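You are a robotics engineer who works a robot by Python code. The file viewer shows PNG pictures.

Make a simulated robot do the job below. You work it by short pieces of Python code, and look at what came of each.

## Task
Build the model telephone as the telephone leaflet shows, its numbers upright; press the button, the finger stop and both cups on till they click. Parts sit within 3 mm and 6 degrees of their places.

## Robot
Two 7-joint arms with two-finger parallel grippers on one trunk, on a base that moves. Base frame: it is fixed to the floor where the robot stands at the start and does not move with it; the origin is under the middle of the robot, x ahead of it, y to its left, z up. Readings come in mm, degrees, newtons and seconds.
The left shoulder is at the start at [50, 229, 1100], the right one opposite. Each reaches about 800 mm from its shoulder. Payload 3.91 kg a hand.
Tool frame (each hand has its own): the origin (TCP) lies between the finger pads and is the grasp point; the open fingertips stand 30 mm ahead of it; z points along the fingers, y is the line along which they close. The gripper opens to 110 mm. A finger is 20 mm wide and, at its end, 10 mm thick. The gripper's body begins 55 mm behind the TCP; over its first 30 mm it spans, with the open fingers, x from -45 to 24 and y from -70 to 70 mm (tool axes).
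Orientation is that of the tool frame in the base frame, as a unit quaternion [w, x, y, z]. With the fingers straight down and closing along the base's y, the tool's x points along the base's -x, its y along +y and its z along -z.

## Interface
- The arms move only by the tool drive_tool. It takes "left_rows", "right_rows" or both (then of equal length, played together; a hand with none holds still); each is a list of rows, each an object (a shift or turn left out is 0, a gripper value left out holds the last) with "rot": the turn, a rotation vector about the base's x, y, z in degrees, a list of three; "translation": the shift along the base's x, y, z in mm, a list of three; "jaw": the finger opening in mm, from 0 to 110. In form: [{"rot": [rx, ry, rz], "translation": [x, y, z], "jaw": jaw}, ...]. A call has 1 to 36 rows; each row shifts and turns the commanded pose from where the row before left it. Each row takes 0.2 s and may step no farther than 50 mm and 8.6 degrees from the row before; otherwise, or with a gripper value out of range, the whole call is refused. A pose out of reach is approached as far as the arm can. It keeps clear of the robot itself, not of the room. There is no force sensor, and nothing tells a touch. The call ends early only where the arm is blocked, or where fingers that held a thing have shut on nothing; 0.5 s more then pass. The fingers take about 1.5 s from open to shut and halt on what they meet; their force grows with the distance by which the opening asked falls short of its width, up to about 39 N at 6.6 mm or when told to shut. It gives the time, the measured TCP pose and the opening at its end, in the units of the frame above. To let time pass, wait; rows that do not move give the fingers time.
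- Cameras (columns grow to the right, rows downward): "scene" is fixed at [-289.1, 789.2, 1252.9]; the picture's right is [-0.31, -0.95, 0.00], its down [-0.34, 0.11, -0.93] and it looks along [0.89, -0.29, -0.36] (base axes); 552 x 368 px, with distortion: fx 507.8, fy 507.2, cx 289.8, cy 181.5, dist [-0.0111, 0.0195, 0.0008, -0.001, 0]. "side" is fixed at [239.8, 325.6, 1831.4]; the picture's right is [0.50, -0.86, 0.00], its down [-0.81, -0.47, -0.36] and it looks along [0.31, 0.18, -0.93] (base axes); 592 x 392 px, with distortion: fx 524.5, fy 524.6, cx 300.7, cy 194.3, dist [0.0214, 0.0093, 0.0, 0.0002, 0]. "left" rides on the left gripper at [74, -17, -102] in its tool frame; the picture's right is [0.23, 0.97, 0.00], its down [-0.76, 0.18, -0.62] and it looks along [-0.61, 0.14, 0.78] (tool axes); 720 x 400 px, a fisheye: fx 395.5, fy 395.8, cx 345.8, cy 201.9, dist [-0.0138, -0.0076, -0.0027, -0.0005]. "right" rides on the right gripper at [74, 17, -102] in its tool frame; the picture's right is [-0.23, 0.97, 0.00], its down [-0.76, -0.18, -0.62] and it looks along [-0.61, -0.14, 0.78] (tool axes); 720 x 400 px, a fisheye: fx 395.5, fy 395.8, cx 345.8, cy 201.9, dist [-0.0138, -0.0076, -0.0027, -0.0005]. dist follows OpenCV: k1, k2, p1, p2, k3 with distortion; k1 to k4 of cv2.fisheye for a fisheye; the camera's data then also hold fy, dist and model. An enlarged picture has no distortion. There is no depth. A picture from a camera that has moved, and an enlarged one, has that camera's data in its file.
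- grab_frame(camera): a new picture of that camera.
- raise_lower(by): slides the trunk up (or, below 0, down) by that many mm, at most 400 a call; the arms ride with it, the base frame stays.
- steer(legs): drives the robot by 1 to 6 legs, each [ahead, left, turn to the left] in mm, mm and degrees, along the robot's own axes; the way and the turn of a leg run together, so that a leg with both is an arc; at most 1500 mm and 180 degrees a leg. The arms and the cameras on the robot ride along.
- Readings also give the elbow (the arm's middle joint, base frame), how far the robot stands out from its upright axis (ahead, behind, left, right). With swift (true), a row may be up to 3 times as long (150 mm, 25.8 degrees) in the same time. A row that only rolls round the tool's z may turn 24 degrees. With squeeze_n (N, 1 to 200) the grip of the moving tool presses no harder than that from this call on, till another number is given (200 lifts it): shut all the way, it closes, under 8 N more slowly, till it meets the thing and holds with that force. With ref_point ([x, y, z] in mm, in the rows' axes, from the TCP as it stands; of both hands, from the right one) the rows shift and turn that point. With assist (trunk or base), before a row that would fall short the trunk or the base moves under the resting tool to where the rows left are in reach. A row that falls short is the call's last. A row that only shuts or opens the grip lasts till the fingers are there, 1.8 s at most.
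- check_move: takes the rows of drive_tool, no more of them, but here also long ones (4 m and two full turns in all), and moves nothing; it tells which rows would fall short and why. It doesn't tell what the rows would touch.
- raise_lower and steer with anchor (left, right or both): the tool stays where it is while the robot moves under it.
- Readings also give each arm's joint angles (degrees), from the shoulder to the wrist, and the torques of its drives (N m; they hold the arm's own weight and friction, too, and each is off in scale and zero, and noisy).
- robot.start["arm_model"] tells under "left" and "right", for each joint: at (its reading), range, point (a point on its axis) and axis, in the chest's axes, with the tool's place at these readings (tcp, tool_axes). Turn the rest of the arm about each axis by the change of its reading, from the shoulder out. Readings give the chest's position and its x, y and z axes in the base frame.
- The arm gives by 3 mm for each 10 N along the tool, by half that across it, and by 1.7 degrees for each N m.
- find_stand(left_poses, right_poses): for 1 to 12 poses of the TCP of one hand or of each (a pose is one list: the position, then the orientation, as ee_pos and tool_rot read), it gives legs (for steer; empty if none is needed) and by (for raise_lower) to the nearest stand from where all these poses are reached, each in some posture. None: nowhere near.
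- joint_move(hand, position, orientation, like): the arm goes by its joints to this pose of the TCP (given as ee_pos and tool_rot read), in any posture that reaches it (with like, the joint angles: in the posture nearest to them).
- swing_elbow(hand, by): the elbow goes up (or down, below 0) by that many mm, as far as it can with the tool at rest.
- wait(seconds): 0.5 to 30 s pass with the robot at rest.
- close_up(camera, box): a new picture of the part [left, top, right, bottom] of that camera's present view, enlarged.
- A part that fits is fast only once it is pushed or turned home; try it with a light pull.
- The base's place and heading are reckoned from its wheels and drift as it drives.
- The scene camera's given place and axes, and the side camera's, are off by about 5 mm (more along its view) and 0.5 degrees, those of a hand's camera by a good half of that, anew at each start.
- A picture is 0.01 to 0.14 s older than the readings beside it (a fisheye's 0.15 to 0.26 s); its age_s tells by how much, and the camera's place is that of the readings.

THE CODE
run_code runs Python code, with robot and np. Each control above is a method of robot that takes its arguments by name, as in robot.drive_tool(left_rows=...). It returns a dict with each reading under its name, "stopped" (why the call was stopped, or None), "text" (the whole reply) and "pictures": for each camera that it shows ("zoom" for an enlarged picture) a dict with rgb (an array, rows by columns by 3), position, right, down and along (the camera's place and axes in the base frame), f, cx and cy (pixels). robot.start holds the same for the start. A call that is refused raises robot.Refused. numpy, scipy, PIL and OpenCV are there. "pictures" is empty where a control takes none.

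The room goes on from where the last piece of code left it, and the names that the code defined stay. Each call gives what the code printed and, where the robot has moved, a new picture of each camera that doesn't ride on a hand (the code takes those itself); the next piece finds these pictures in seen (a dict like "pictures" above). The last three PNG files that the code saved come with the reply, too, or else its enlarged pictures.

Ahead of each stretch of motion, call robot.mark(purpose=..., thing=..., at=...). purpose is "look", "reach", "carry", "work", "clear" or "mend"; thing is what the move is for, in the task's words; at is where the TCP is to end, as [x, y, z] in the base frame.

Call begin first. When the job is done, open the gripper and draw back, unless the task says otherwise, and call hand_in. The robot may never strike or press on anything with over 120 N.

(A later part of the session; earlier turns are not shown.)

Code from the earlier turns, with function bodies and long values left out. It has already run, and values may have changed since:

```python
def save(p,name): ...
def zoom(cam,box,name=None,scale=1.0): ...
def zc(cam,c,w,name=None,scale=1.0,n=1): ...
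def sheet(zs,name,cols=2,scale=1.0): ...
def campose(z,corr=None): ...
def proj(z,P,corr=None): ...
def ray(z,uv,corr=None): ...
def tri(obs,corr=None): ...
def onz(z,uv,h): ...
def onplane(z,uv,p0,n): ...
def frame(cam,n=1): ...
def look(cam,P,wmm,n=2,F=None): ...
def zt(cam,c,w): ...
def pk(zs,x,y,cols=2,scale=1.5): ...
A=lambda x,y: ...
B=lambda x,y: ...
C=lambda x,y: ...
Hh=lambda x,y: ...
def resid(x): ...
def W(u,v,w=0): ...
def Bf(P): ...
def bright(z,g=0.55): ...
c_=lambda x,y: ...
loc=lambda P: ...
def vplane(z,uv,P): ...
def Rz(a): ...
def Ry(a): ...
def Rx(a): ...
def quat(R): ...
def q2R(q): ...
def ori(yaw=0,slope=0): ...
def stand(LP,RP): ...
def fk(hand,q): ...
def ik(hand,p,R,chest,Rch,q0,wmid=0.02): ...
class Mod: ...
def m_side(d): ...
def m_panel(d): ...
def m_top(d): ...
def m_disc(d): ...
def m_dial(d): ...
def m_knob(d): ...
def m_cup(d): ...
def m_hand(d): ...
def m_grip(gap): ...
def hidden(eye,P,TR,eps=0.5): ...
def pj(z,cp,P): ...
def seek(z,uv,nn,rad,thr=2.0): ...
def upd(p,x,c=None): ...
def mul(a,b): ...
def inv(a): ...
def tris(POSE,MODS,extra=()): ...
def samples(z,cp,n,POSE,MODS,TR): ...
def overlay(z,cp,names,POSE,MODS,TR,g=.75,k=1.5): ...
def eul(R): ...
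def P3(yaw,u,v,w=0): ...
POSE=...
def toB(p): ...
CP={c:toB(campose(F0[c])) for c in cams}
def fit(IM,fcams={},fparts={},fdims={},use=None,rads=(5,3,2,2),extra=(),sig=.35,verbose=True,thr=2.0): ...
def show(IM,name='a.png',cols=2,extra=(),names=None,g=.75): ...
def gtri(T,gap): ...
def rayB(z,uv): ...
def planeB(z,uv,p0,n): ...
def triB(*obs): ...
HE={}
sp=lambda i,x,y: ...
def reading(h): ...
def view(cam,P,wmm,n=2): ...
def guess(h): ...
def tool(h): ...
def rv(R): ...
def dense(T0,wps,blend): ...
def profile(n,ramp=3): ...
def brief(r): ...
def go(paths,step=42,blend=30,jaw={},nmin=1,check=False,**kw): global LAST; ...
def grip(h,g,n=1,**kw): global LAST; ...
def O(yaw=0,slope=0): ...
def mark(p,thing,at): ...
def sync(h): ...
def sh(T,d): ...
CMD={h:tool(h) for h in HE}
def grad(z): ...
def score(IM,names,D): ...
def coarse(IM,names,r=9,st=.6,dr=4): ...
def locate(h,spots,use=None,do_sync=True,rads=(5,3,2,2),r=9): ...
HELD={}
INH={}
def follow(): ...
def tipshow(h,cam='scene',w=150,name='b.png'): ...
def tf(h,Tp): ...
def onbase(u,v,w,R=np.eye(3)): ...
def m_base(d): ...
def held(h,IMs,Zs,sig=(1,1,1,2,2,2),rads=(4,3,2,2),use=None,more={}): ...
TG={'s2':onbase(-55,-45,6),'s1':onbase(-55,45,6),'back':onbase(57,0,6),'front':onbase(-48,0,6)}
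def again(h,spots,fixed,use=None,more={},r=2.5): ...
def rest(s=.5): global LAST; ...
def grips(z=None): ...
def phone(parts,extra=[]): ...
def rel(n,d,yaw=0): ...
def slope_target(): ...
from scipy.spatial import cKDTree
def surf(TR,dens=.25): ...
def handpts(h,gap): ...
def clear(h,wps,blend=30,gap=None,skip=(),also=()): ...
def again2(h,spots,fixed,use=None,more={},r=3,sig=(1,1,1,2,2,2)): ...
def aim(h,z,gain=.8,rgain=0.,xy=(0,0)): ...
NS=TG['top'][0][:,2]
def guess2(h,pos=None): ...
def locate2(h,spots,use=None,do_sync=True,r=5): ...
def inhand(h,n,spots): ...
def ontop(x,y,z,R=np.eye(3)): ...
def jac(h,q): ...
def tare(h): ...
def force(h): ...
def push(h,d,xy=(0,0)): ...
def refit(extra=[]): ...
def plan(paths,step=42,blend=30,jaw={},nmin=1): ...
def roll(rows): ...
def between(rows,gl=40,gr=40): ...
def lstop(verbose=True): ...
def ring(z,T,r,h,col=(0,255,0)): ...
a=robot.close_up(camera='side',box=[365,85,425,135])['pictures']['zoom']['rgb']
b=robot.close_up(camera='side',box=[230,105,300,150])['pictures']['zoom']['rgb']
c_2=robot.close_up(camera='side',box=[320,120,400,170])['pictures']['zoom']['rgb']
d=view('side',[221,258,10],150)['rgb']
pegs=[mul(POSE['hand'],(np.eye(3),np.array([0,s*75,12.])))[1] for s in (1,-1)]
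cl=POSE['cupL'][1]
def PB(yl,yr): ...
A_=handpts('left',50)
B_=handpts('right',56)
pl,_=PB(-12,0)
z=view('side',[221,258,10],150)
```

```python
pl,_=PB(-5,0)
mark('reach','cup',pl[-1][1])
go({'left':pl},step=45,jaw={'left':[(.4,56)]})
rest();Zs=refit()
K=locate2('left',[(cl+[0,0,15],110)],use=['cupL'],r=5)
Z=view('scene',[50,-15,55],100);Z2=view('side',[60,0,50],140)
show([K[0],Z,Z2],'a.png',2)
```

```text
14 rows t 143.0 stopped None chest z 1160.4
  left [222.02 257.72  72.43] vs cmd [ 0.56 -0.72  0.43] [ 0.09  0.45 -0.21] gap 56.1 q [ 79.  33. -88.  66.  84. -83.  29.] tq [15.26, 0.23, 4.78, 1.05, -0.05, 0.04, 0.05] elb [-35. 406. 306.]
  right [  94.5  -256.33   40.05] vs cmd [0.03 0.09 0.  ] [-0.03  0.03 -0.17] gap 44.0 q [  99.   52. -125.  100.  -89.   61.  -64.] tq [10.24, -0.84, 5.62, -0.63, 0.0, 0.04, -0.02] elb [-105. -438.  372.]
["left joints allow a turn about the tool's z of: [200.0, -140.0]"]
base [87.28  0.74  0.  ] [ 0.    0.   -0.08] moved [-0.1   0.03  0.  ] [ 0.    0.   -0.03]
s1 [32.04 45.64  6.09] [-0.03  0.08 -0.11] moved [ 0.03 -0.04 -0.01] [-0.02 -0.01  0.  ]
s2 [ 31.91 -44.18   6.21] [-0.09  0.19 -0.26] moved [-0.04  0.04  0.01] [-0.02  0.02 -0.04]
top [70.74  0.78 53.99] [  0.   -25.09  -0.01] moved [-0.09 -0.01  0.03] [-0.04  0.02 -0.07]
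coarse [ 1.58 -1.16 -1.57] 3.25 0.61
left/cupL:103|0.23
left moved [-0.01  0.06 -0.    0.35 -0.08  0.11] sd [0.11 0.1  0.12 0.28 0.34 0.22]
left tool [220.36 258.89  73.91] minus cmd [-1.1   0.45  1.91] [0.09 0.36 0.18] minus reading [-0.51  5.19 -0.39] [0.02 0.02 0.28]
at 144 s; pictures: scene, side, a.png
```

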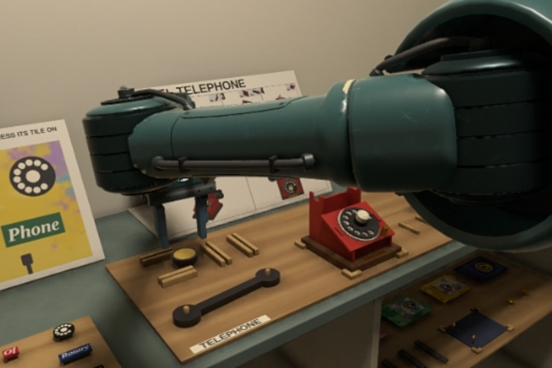

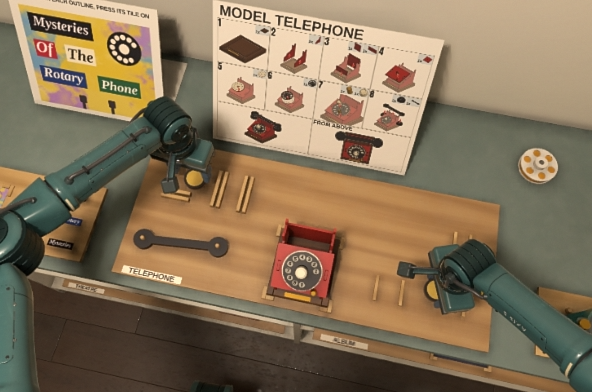

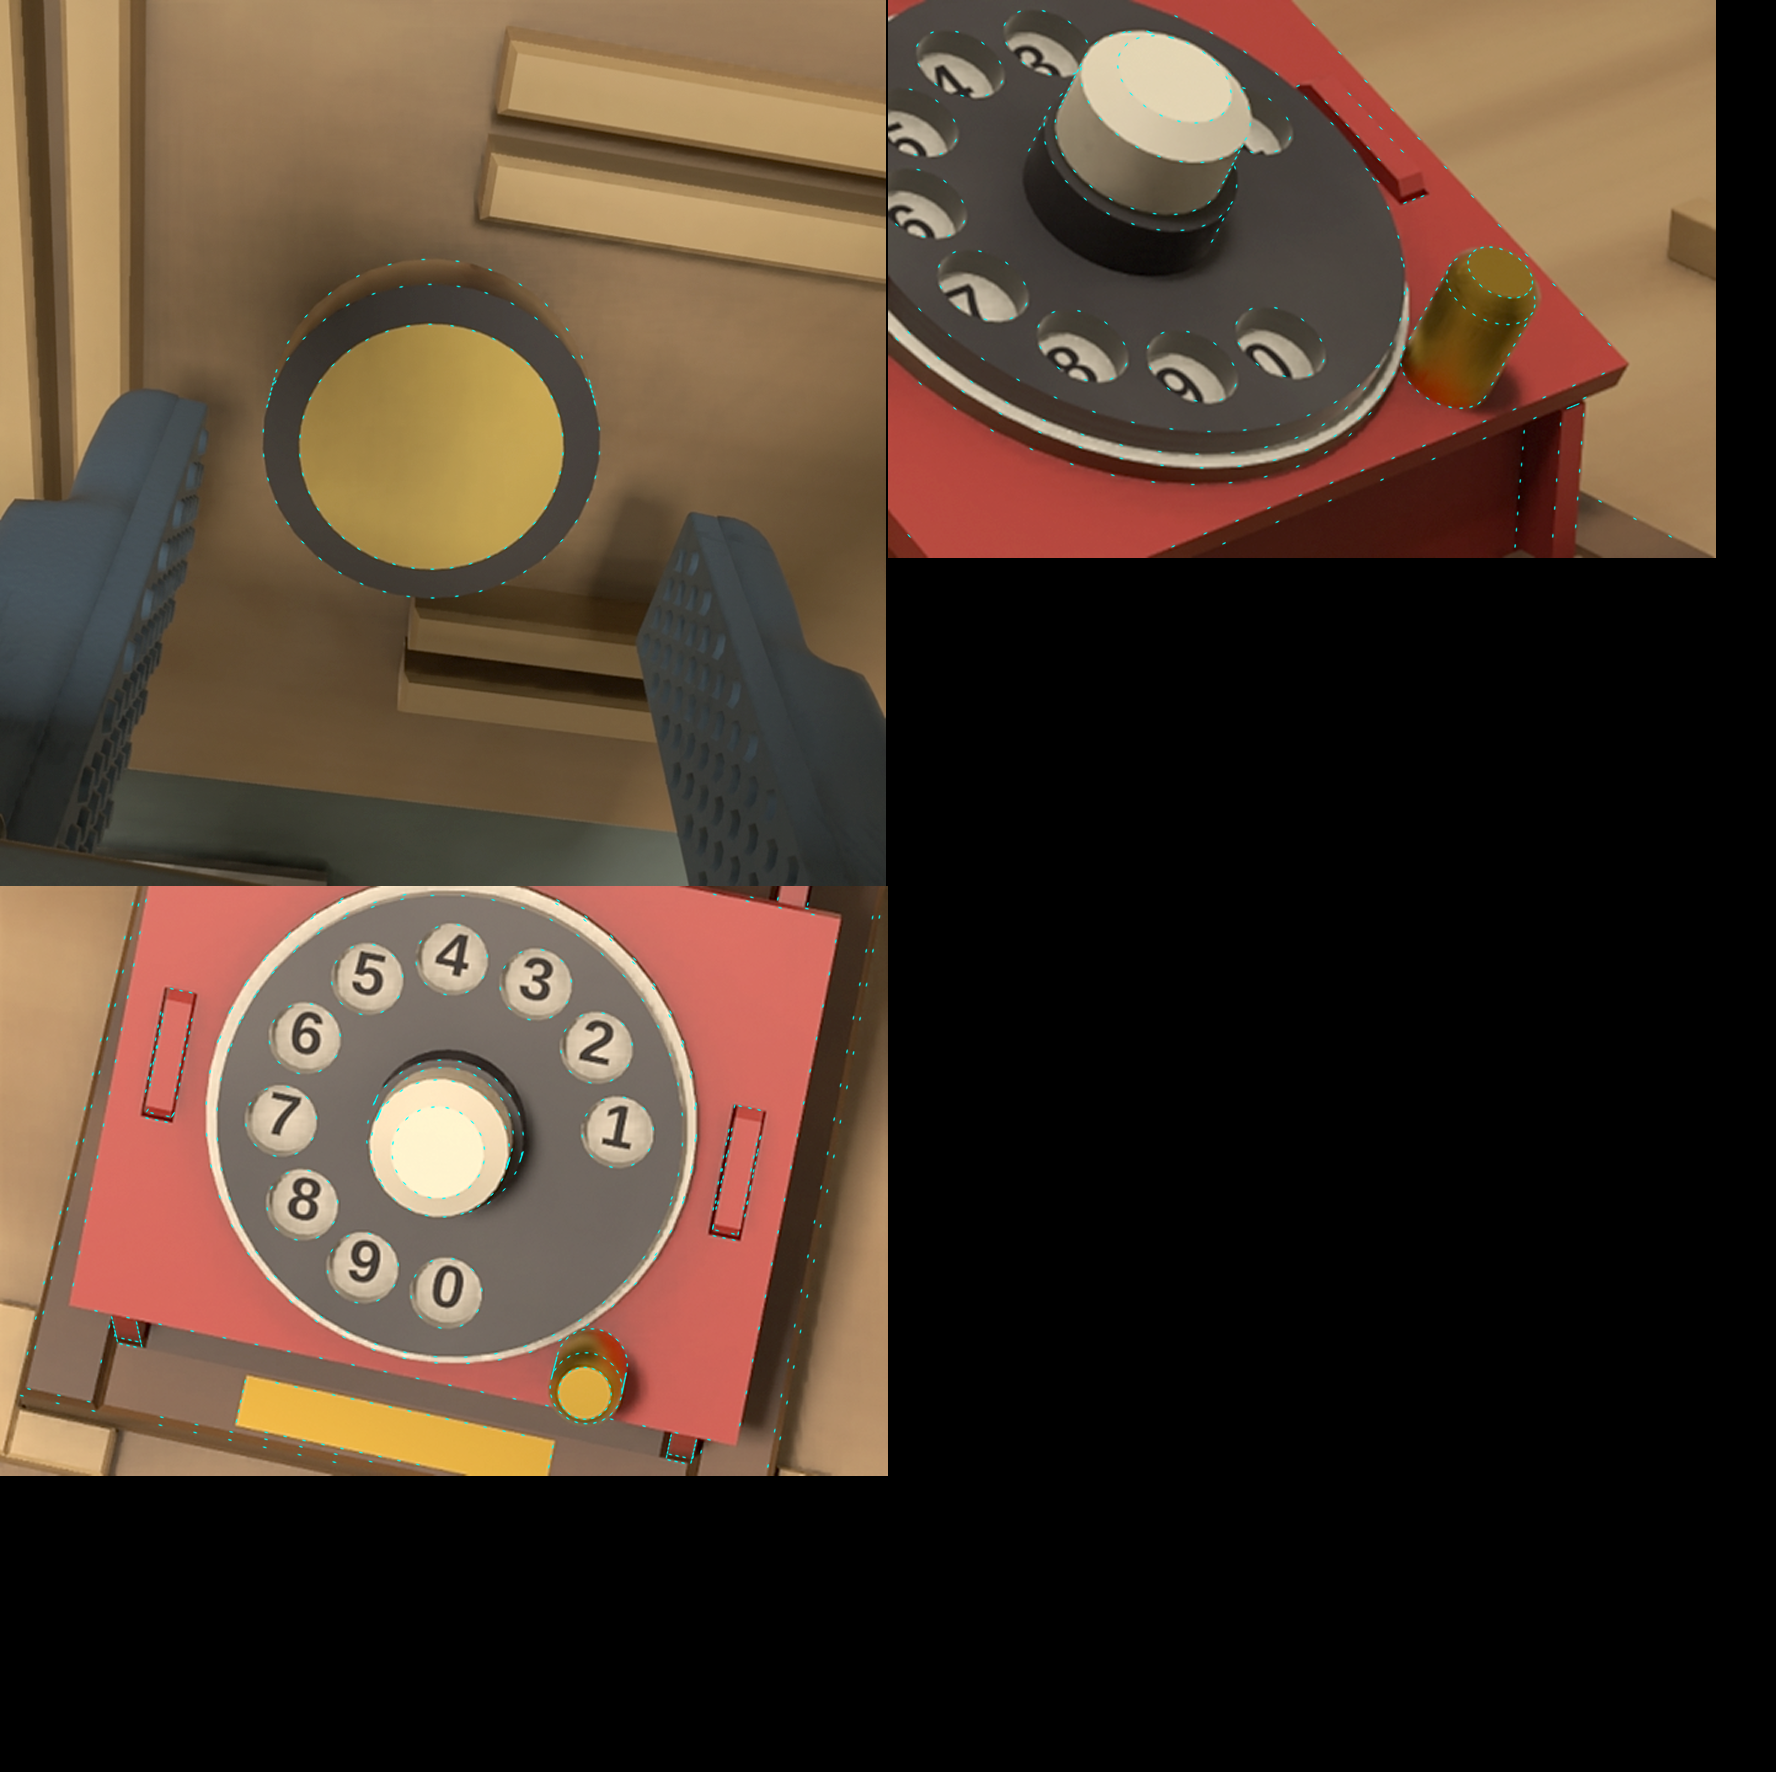

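```python
p=(O(-5,0),cl+[0,0,40.5])
mark('reach','cup',p[1])
go({'left':[p]},step=25)
rest();K=locate2('left',[(cl+[0,0,15],110)],use=['cupL'],r=3)
def fithand(free=[0,0,2,3,3,0],use=['hand']):
    c=POSE['hand'];e=[mul(c,(np.eye(3),np.array([0,s*62,12.])))[1] for s in (1,-1)]
    Zs=[view(cam,x,120) for cam in ('scene','side') for x in e]
    fit(Zs,{},{'hand':free},use=use,rads=(9,6,4,3,2));return Zs
Zh=fithand()
show(Zh+K,'a.png',2)
```

```text
2 rows t 144.4 stopped None chest z 1160.4
  left [220.84 260.    40.41] vs cmd [-0.62  1.56 -0.09] [-0.36 -0.04 -0.21] gap 56.1 q [ 76.  32. -88.  64.  82. -80.  28.] tq [15.49, 0.81, 4.86, 1.08, -0.03, 0.04, 0.11] elb [-37. 398. 287.]
  right [  94.5  -256.33   40.15] vs cmd [0.03 0.09 0.1 ] [-0.03  0.03 -0.17] gap 44.0 q [  99.   52. -125.  100.  -89.   61.  -64.] tq [10.27, -1.08, 5.59, -0.48, 0.02, 0.02, -0.07] elb [-105. -438.  372.]
["left joints allow a turn about the tool's z of: [200.0, -140.0]"]
coarse [ 0.68 -0.11 -0.78] 3.1 0.59
left/cupL:102|0.20
left moved [-0.    0.08 -0.    0.43 -0.1  -0.14] sd [0.11 0.1  0.12 0.21 0.28 0.21]
left tool [220.86 259.08  41.03] minus cmd [-0.6   0.64  0.53] [-0.35 -0.11  0.07] minus reading [-0.72  4.56  0.14] [0.03 0.04 0.28]
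scene/hand:204|0.19 side/hand:198|0.14
hand [0.   0.   5.46] [ 84.65 250.97   0.  ] sd [0.01 0.01 0.02]
at 145 s; pictures: scene, side
```

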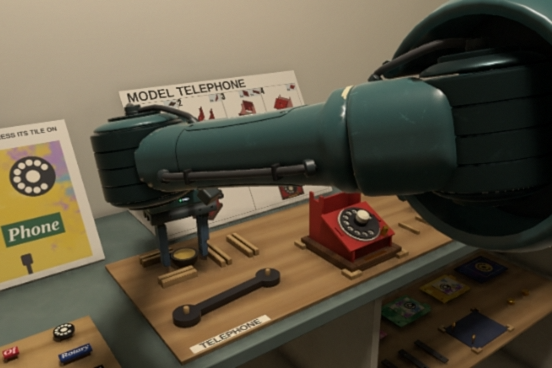

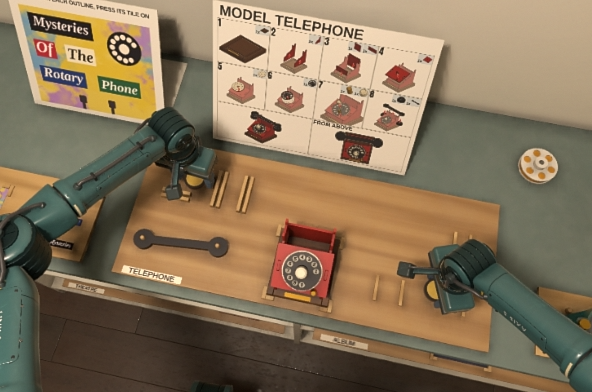

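```python
grip('left',0);rest()
K=inhand('left','cupL',[(cl+[0,0,15],90)])
show(Zh,'a.png',2)
yr=-20
def cupTG(n,s,yaw,h):
    y0=np.degrees(np.arctan2(*(mul((O(yaw,0),np.zeros(3)),INH[h])[0][[1,0],0])))
    TG[n]=(Rz(y0),mul(POSE['hand'],(np.eye(3),np.array([0,s*75,12.])))[1])
cupTG('cupR',-1,yr,'right')
pl=[(CMD['left'][0],CMD['left'][1]+[0,0,55]),(O(-40,0),np.array([175,345,105.]))]
pr=[(CMD['right'][0],CMD['right'][1]+[0,0,60]),(O(-55,0),np.array([80,-130,180.])),(O(yr,0),np.array([80,115,180.])),tf('right',rel('cupR',[0,0,75])),tf('right',rel('cupR',[0,0,24]))]
clear('left',pl);clear('right',pr)
T=between(plan({'left':pl,'right':pr},45),46,46)
go({'left':pl,'right':pr+[tf('right',rel('cupR',[0,0,-8]))]},step=45,check=True)
```

```text
t 145.9 left gap 44.4 None pos vs cmd [ 0.06 -0.13  0.  ]
coarse [-0.04  0.3  -0.  ] 2.99 0.49
left/cupL:92|0.18
left moved [-0.01  0.04  0.    0.06  0.07 -0.04] sd [0.09 0.09 0.1  0.18 0.24 0.18]
left tool [220.89 258.73  40.94] minus cmd [ 0.04 -0.35 -0.09] [-0.   -0.04  0.  ] minus reading [-0.71  4.43  0.04] [0.02 0.   0.28]
cupL in tool [-0.45  0.01 40.94] [-0.   -0.01 -1.  ]
hand clear [9, 12, 21, 31, 39, 47, 52, 56, 56, 56, 56, 56, 57, 57, 58, 58, 59, 59, 60, 60, 61, 61, 62, 62, 63]
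part clear [0, 9, 16, 23, 30, 36, 41, 44, 45, 45, 45, 46, 46, 47, 47, 48, 48, 49, 49, 50, 50, 51, 51, 52, 53]
hand clear [10, 33, 57, 75, 90, 103, 114, 94, 78, 64, 51, 45, 45, 55, 49, 44, 49, 55, 58, 62, 69, 82, 75, 54, 32]
part clear [0, 24, 47, 65, 80, 93, 106, 100, 85, 71, 56, 44, 39, 42, 51, 41, 39, 45, 58, 68, 78, 82, 64, 41, 16]
hands apart [351, 351, 338, 311, 289, 268, 244, 217, 182, 150, 115, 77, 48, 33, 34, 35]
17 rows every row is in reach
at 146 s; pictures: scene, side, a.png
```

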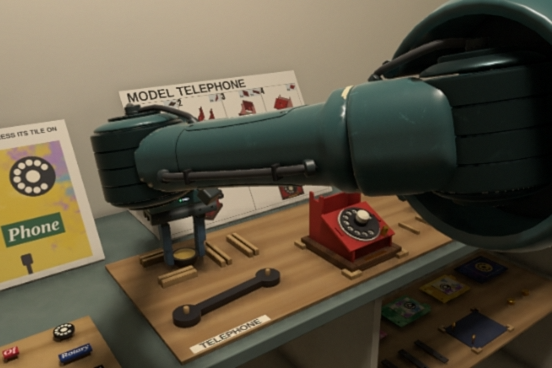

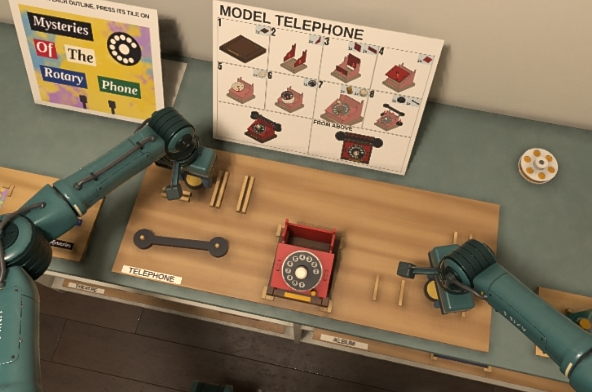

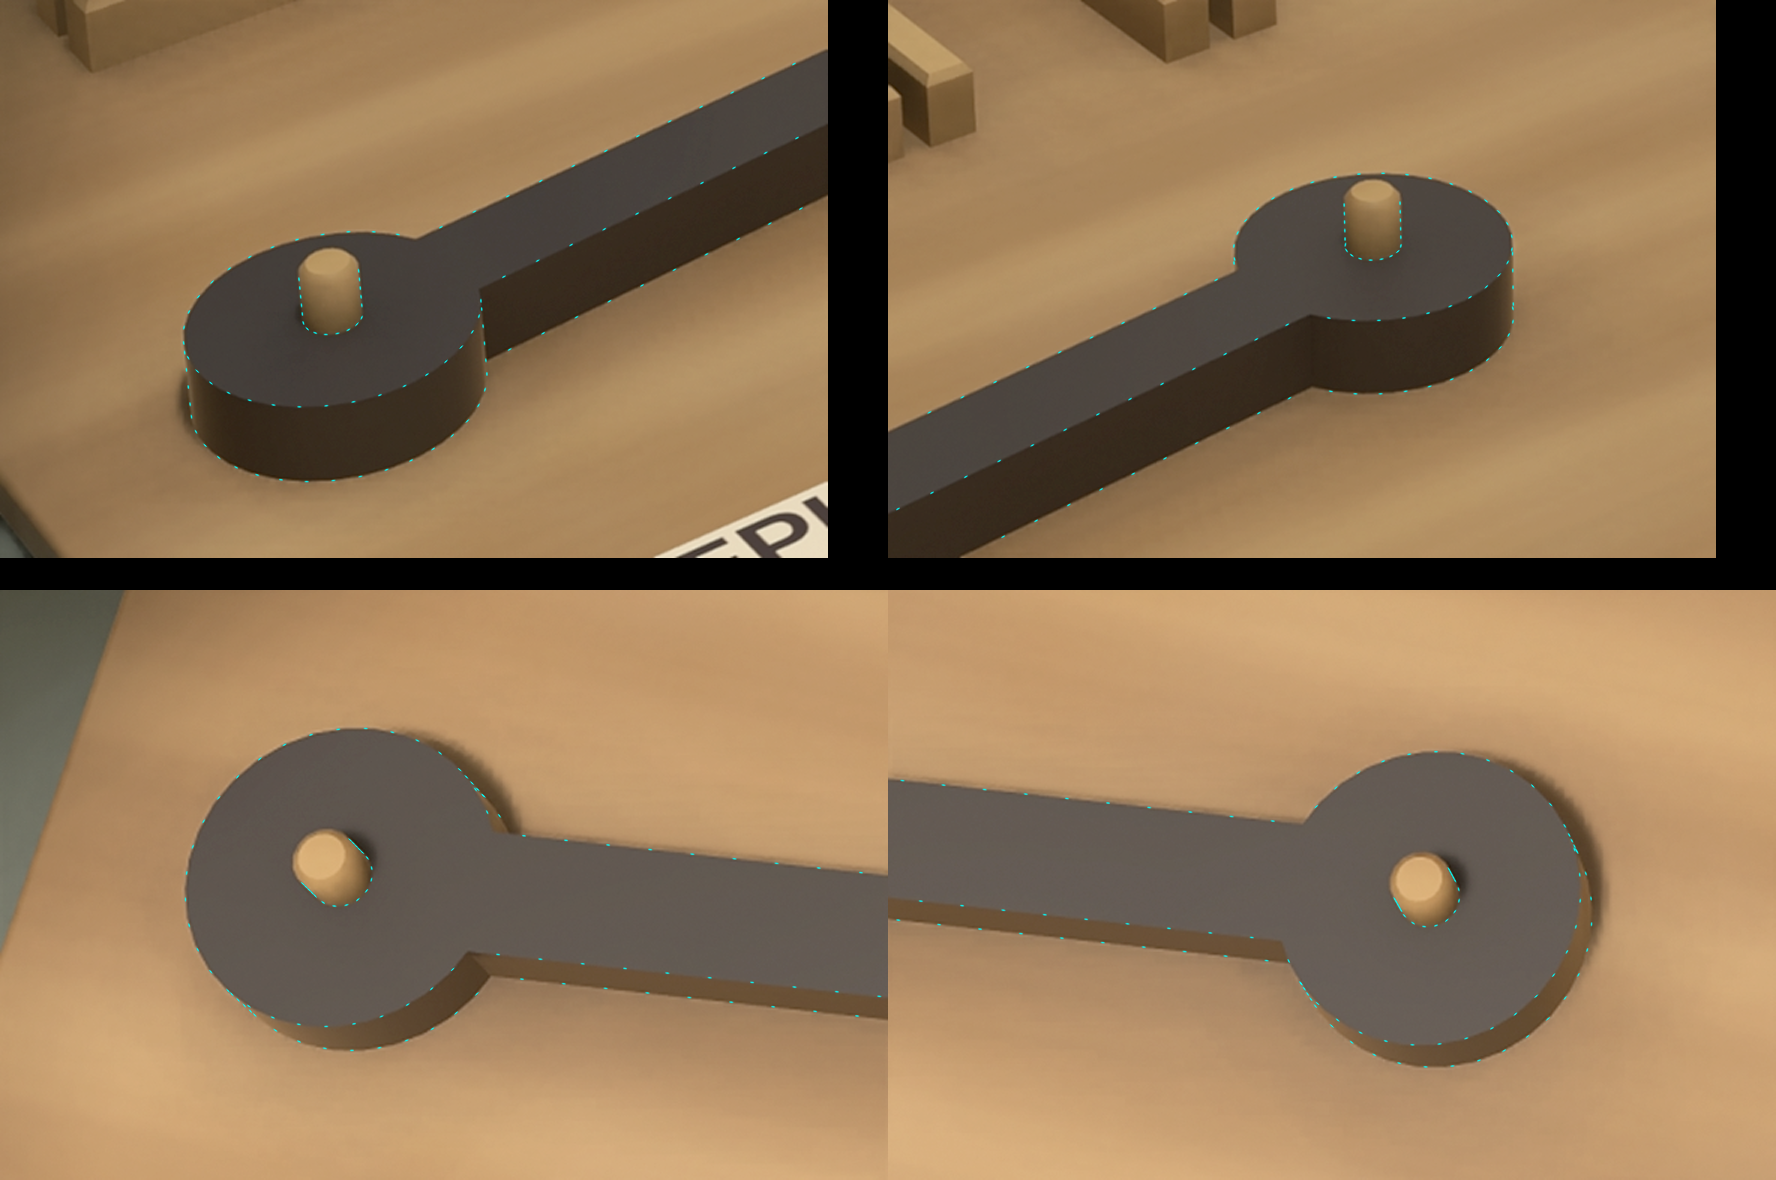

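```python
pl[-1]=(O(-40,0),np.array([178,355,105.]))
mark('carry','cup',pr[-1][1])
go({'left':pl,'right':pr},step=45)
rest();tare('right')
def cupm(h,r=2,first=False):
    n=HELD[h];c=TG[n][1];m=POSE['hand'][1];d=(m-c)*[1,1,0];d/=np.linalg.norm(d)
    if first: guess2(h);CMD[h]=tool(h)
    return again2(h,[(c+[0,0,10],80),(c+d*45,150)],[('scene',c+[0,0,12],100),('side',c+[0,0,12],110)],use=['hand',n],r=r,sig=(.2,.2,.01,1.5,1.5,1.5))
I=cupm('right',4,True);show(I,'a.png',2)
```

```text
16 rows t 150.0 stopped None chest z 1160.4
  left [180.61 352.96 103.74] vs cmd [ 2.61 -2.04 -1.26] [ 0.21  0.14 -0.44] gap 44.4 q [ 82.  50. -88.  79.  85. -85. -11.] tq [13.99, 0.91, 5.38, 0.38, -0.05, -0.14, 0.06] elb [-89. 480. 320.]
  right [ 94.77 177.88  73.95] vs cmd [ 2.29  1.82 -2.1 ] [0.35 0.38 0.09] gap 44.0 q [  90.  -17. -110.   57.  -78.   73.  -88.] tq [12.65, 0.1, 4.97, -1.43, 0.03, 0.08, -0.06] elb [-17. -94. 352.]
["left joints allow a turn about the tool's z of: [160.0, -180.0]", "right joints allow a turn about the tool's z of: [260.0, -80.0]"]
coarse [-1.98 -0.6   0.72] 2.87 0.51
coarse [ 0.   -0.36 -0.46] 3.19 1.44
right/hand:104|0.18 right/cupR:177|0.23 scene/hand:76|0.37 scene/cupR:50|0.26 side/hand:31|0.23 side/cupR:34|0.43
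cupR [ 0.38  0.2  50.54] [ 91.01 176.61  35.53] sd [0.1  0.1  0.01 0.05 0.05 0.05]
right moved [ 0.15  0.04  0.04  0.12 -0.53  0.07] sd [0.07 0.05 0.04 0.16 0.2  0.11]
right tool [ 91.99 176.23  75.56] minus cmd [-1.73 -0.55  0.51] [0.1  0.06 0.  ] minus reading [-0.78  5.    0.27] [0.1  0.06 0.17]
tool in part [ 0.19 -0.73 40.04] [  0.06  -0.17 -70.39]
part in target [-0.27  0.79 23.53] [0.38 0.2  0.1 ]
at 151 s; pictures: scene, side, a.png
```

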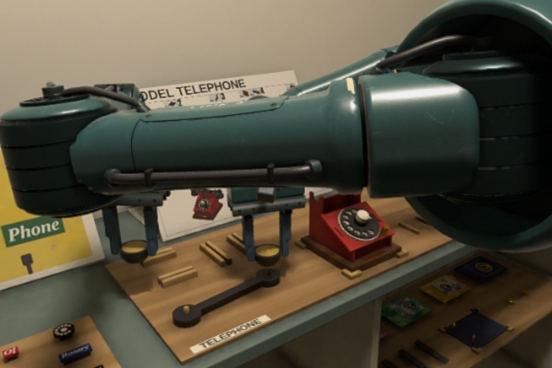

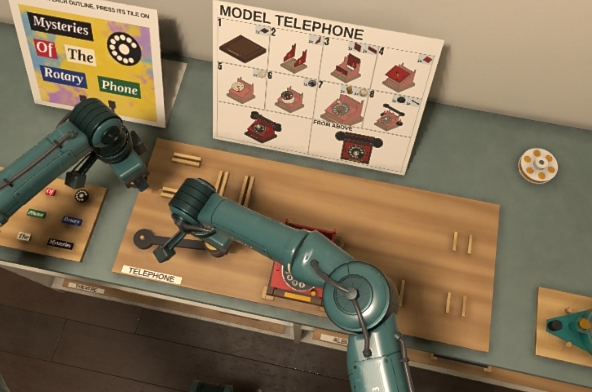

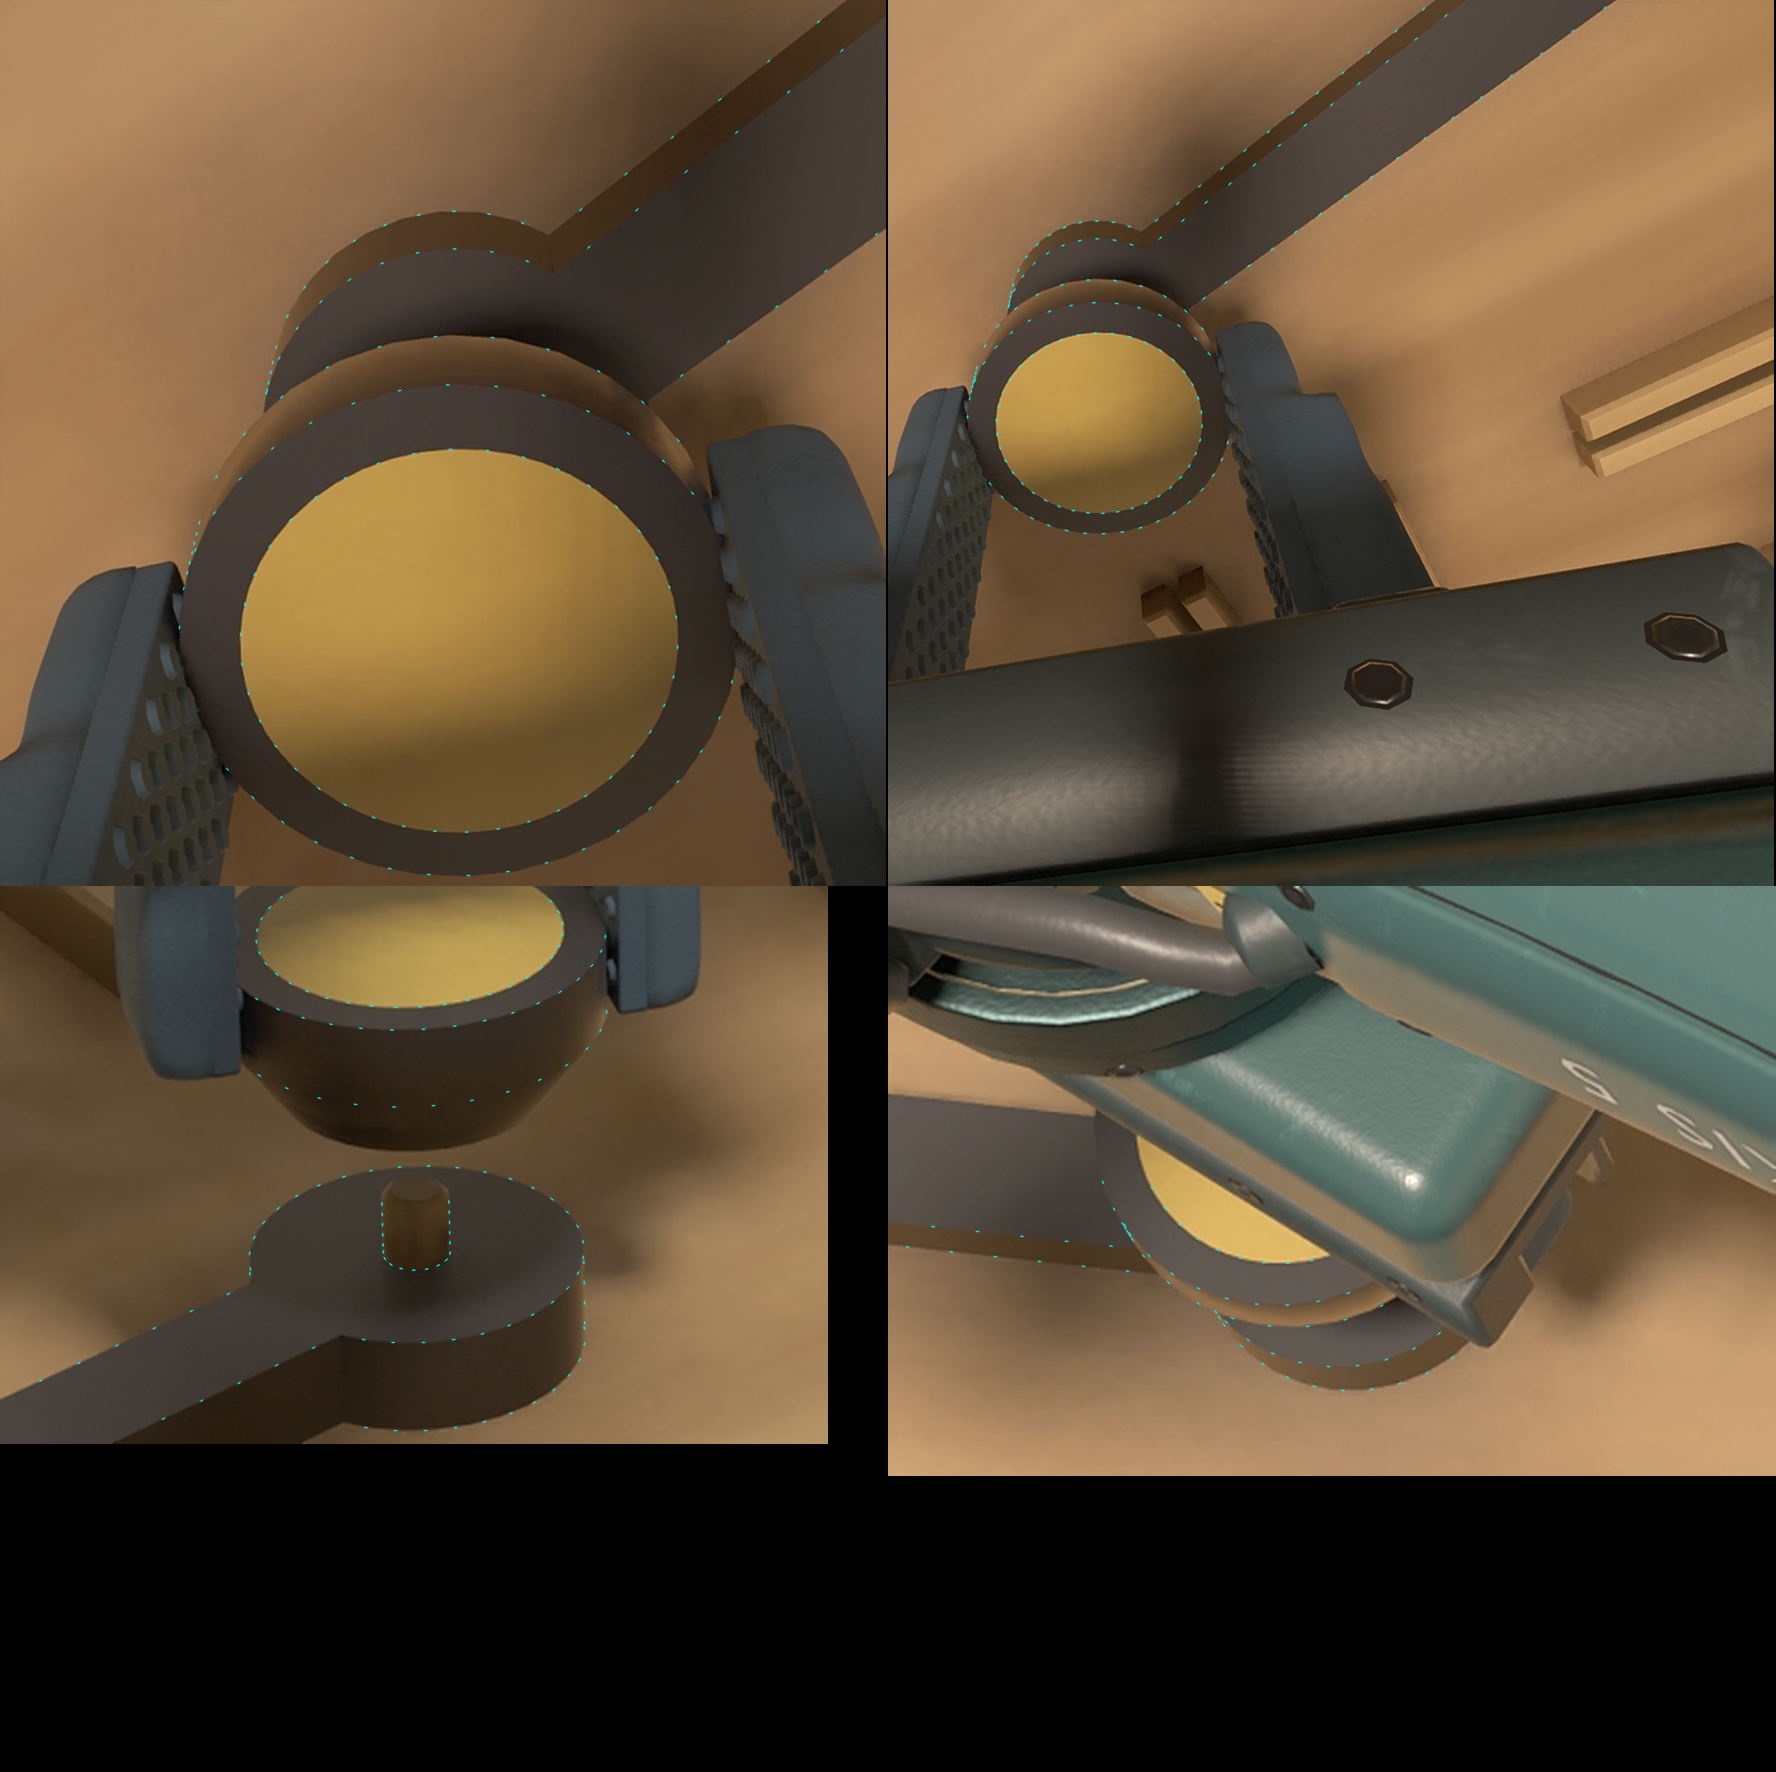

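```python
p=aim('right',11.5,.9,.6)
mark('carry','cup',p[1])
go({'right':[p]},step=20)
rest();tare('right');I=cupm('right');show([I[0],I[2]],'a.png',2)
```

```text
1 rows t 151.1 stopped None chest z 1160.4
  left [180.83 352.99 103.94] vs cmd [ 2.83 -2.01 -1.06] [ 0.21  0.14 -0.44] gap 44.4 q [ 82.  50. -88.  79.  85. -85. -11.] tq [13.47, 0.61, 5.29, 0.43, 0.01, -0.03, 0.05] elb [-89. 480. 324.]
  right [ 90.82 176.2   63.46] vs cmd [-1.7   0.21 -0.07] [-0.35 -0.31  0.  ] gap 44.0 q [  89.  -17. -111.   57.  -79.   72.  -88.] tq [12.55, -0.44, 4.73, -1.02, 0.02, -0.03, -0.06] elb [-17. -96. 342.]
["right joints allow a turn about the tool's z of: [260.0, -80.0]"]
coarse [-1.2  -0.63 -0.12] 2.89 0.67
coarse [-0.25  0.51  0.33] 3.15 1.46
right/hand:96|0.14 right/cupR:180|0.19 scene/hand:60|0.37 scene/cupR:76|0.12 side/hand:25|0.18 side/cupR:30|0.43
cupR [-0.12  0.23 50.57] [ 90.63 175.51  23.42] sd [0.09 0.08 0.01 0.04 0.04 0.03]
right moved [-0.22 -0.08 -0.04 -0.27  0.7   0.07] sd [0.09 0.06 0.05 0.18 0.27 0.12]
right tool [ 91.37 175.37  63.39] minus cmd [-1.15 -0.63 -0.14] [-0.35 -0.17  0.05] minus reading [ 0.01  3.97 -0.1 ] [-0.    0.14  0.05]
tool in part [ 0.2  -0.74 39.97] [ -0.02  -0.21 -70.43]
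part in target [-1.35  0.39 11.42] [-0.12  0.23  0.14]
at 152 s; pictures: scene, side, a.png
```

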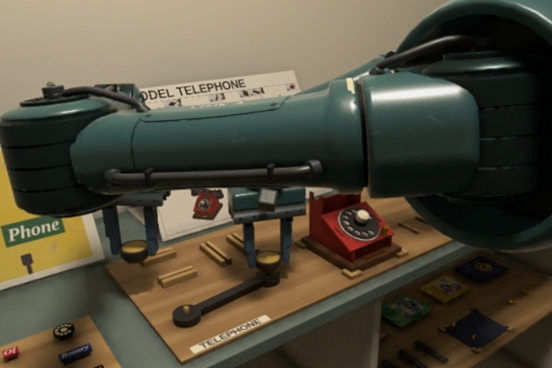

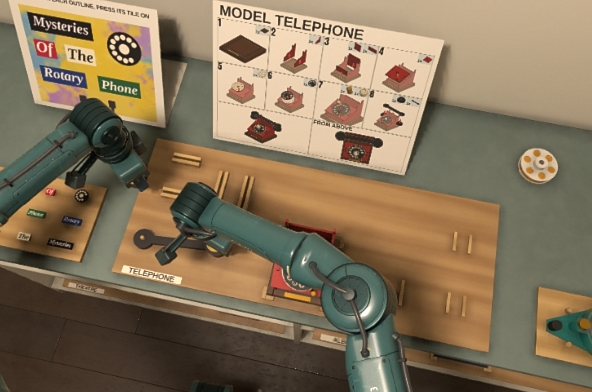

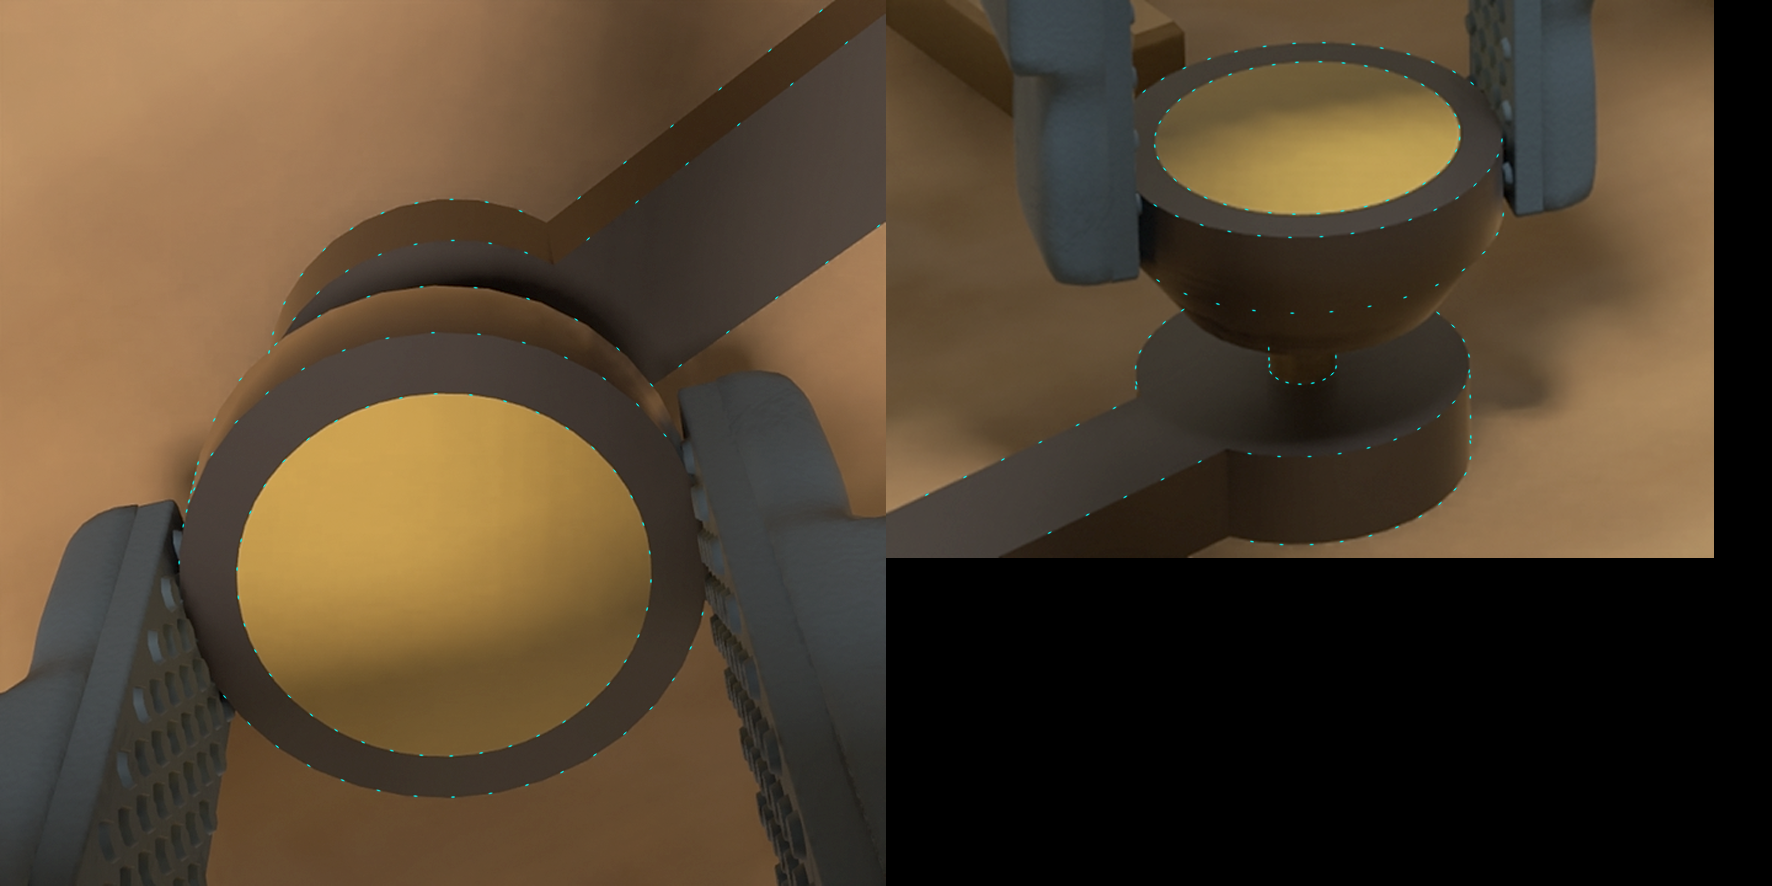

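```python
ps=[aim('right',10.6,.75),aim('right',6,.75)]
mark('work','cup',ps[-1][1])
go({'right':ps},step=3,blend=.5)
rest();force('right');I=cupm('right');show([I[0],I[2]],'a.png',2)
```

```text
2 rows t 152.3 stopped None chest z 1160.3
  left [180.74 353.02 103.84] vs cmd [ 2.74 -1.98 -1.16] [ 0.21  0.14 -0.44] gap 44.4 q [ 82.  50. -88.  79.  85. -85. -11.] tq [13.77, 0.96, 5.43, 0.53, 0.0, -0.04, 0.11] elb [-89. 480. 324.]
  right [ 93.39 175.74  58.69] vs cmd [ 1.16 -0.23  0.72] [ 0.   -0.14 -0.05] gap 44.0 q [  89.  -18. -112.   56.  -79.   72.  -88.] tq [12.16, -0.48, 4.63, -1.29, -0.04, -0.01, -0.07] elb [-18. -93. 340.]
["right joints allow a turn about the tool's z of: [260.0, -80.0]"]
right force by tool (tool axes) [-0.3  0.6  0.7] M [ 0.19  0.11 -0.01] dtq [-0.36  0.01 -0.08 -0.08  0.04  0.08 -0.01]
coarse [0.19 0.32 0.95] 2.87 0.74
coarse [-0.06  0.4  -0.13] 3.07 1.52
right/hand:97|0.14 right/cupR:180|0.18 scene/hand:49|0.39 scene/cupR:75|0.14 side/hand:25|0.22 side/cupR:30|0.43
cupR [-0.16  0.22 50.53] [ 91.7  176.18  18.95] sd [0.09 0.08 0.01 0.04 0.04 0.04]
right moved [ 0.02 -0.11 -0.   -0.3  -0.05 -0.11] sd [0.1  0.07 0.05 0.19 0.28 0.13]
right tool [ 92.41 176.05  58.93] minus cmd [0.18 0.08 0.96] [-0.01 -0.12 -0.04] minus reading [-0.78  4.22  0.24] [-0.01  0.02  0.01]
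tool in part [ 0.2  -0.74 39.98] [ -0.03  -0.29 -70.44]
part in target [-0.15 -0.01  6.95] [-0.16  0.22  0.1 ]
at 153 s; pictures: scene, side, a.png
```

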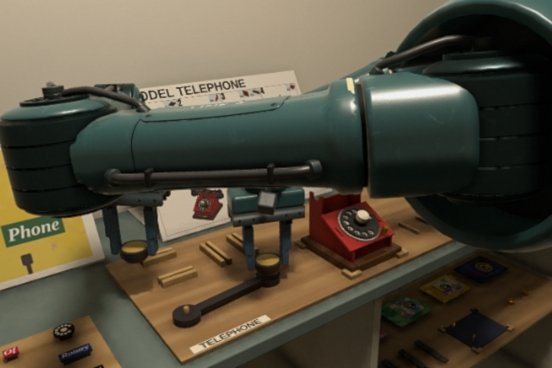

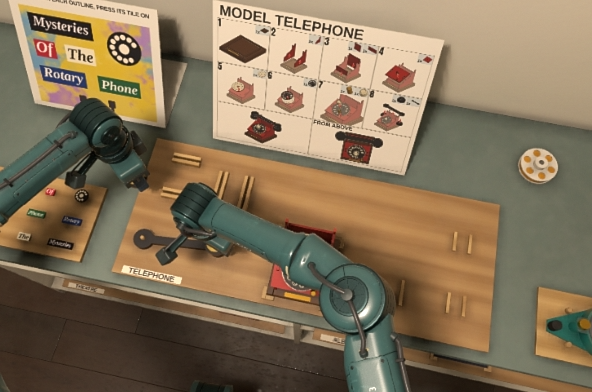

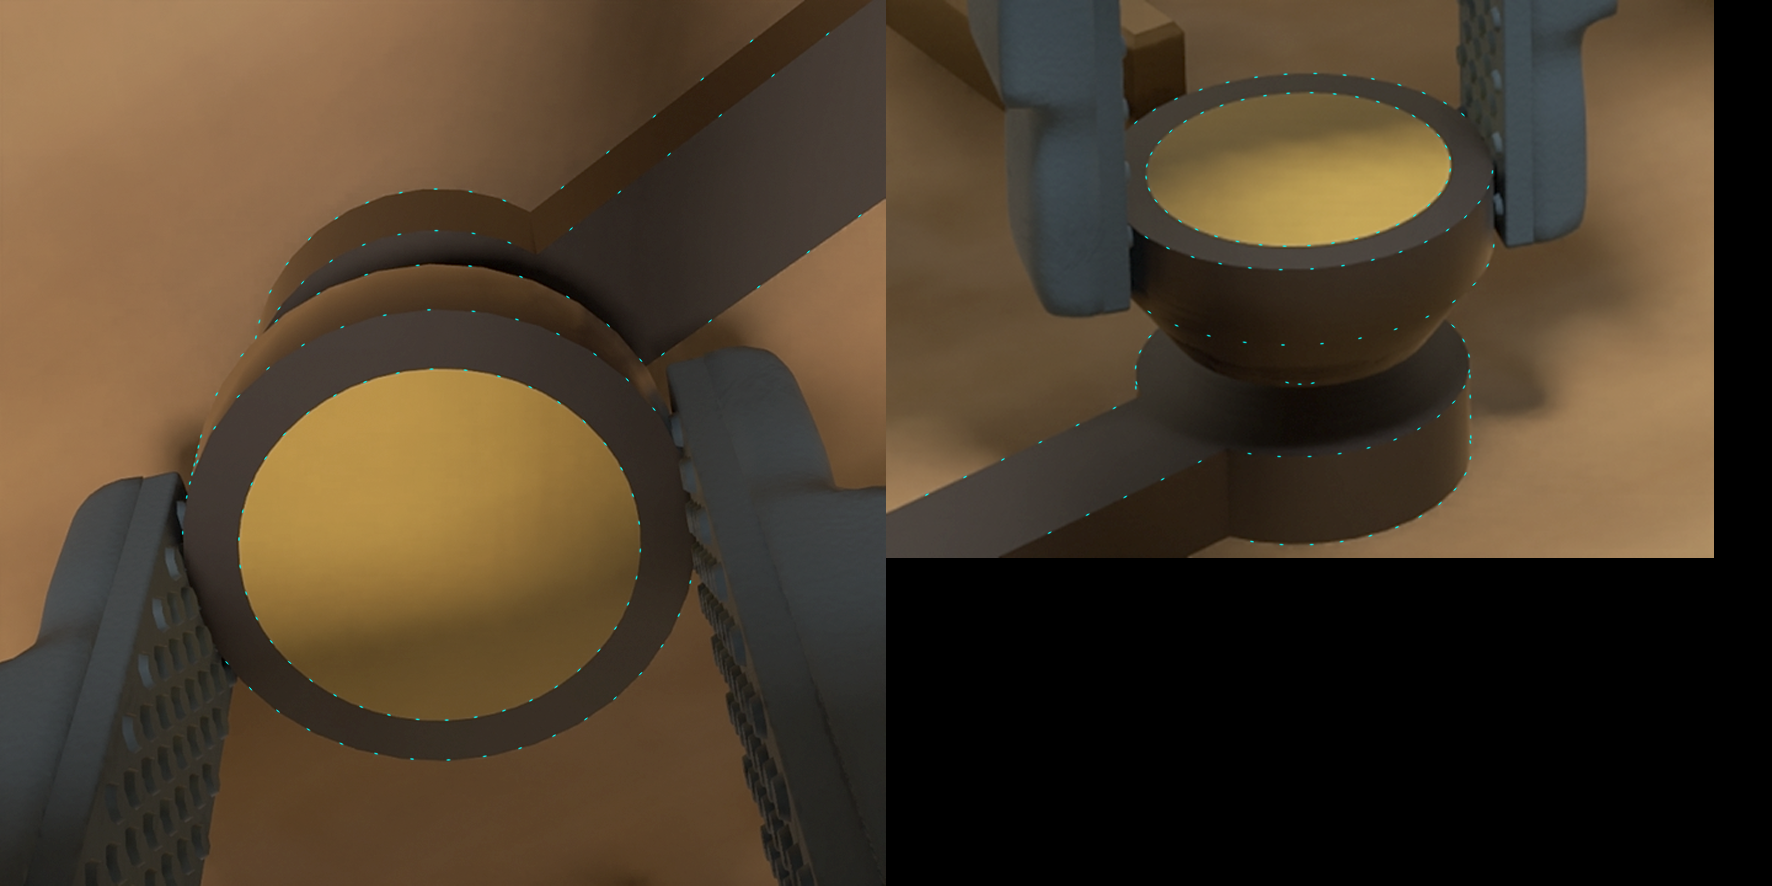

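```python
def handfit(n,s,free=[0,0,1,2,2,0],ends=(1,-1)):
    c=POSE['hand'];e=[mul(c,(np.eye(3),np.array([0,k*62,12.])))[1] for k in ends]
    Zs=[view('scene',x,120) for x in e]
    fit(Zs,{},{'hand':free},use=['hand'],rads=(12,9,6,4,3,2))
    D=mul(POSE['hand'],inv(c))
    TG[n]=mul(D,TG[n])
    for k in ONHAND: POSE[k]=mul(D,POSE[k])
    return Zs
ONHAND=[]
Tseat=aim('right',0,.5);p=aim('right',-7,.5)
mark('work','cup',Tseat[1])
go({'right':[p]},step=6);force('right')
rest();force('right');CMD['right']=Tseat;CP['right']=mul(Tseat,HE['right']);follow()
Zh=handfit('cupR',-1);I=cupm('right');print('deflection',(p[1]-CMD['right'][1]).round(2));show([I[0],I[2]],'a.png',2)
```

```text
4 rows t 153.9 stopped None chest z 1161.4
  left [178.4  353.92 104.14] vs cmd [ 0.4  -1.08 -0.86] [ 0.31  0.09 -0.44] gap 44.4 q [ 82.  50. -88.  79.  85. -85. -11.] tq [13.13, 0.49, 5.24, 0.39, -0.01, 0.02, 0.06] elb [-89. 480. 324.]
  right [ 91.97 175.99  54.13] vs cmd [-0.49 -0.12  9.15] [ 0.33 -0.14 -0.01] gap 44.0 q [  88.  -18. -112.   55.  -80.   71.  -89.] tq [6.83, -0.6, 1.4, -0.29, -0.03, -0.4, -0.01] elb [-17. -91. 334.]
["right joints allow a turn about the tool's z of: [260.0, -80.0]"]
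right force by tool (tool axes) [ 0.6  1.8 15.9] M [-0.06 -0.2   0.05] dtq [-5.9  -0.51 -3.55  0.96 -0.05 -0.42  0.05]
right force by tool (tool axes) [-0.1  3.6 16.3] M [ 0.27 -0.02  0.02] dtq [-6.13 -0.65 -3.31  0.72 -0.03 -0.42  0.02]
scene/hand:170|0.25
hand [0.  0.  5.3] [ 84.58 250.34   0.  ] sd [0.03 0.03 0.03]
coarse [-0.1  -0.9  -0.28] 2.83 0.61
coarse [ 0.23 -0.98 -0.75] 3.27 1.6
right/hand:86|0.17 right/cupR:179|0.22 scene/hand:42|0.33 scene/cupR:79|0.13 side/hand:18|0.32 side/cupR:28|0.25
cupR [-0.05  0.02 50.35] [ 91.61 175.61  11.82] sd [0.09 0.08 0.01 0.04 0.05 0.04]
right moved [ 0.28  0.1   0.09  0.33 -0.92 -0.09] sd [0.13 0.09 0.07 0.22 0.35 0.15]
right tool [ 92.28 175.37  51.89] minus cmd [-0.17 -0.75 -0.1 ] [ 0.26  0.12 -0.1 ] minus reading [-0.49  3.5  -2.01] [-0.08  0.25 -0.09]
tool in part [ 0.22 -0.71 40.07] [  0.04  -0.15 -70.35]
part in target [ 0.03 -0.11 -0.18] [-0.05  0.02  0.08]
deflection [ 0.17  0.75 -6.9 ]
at 154 s; pictures: scene, side, a.png
```

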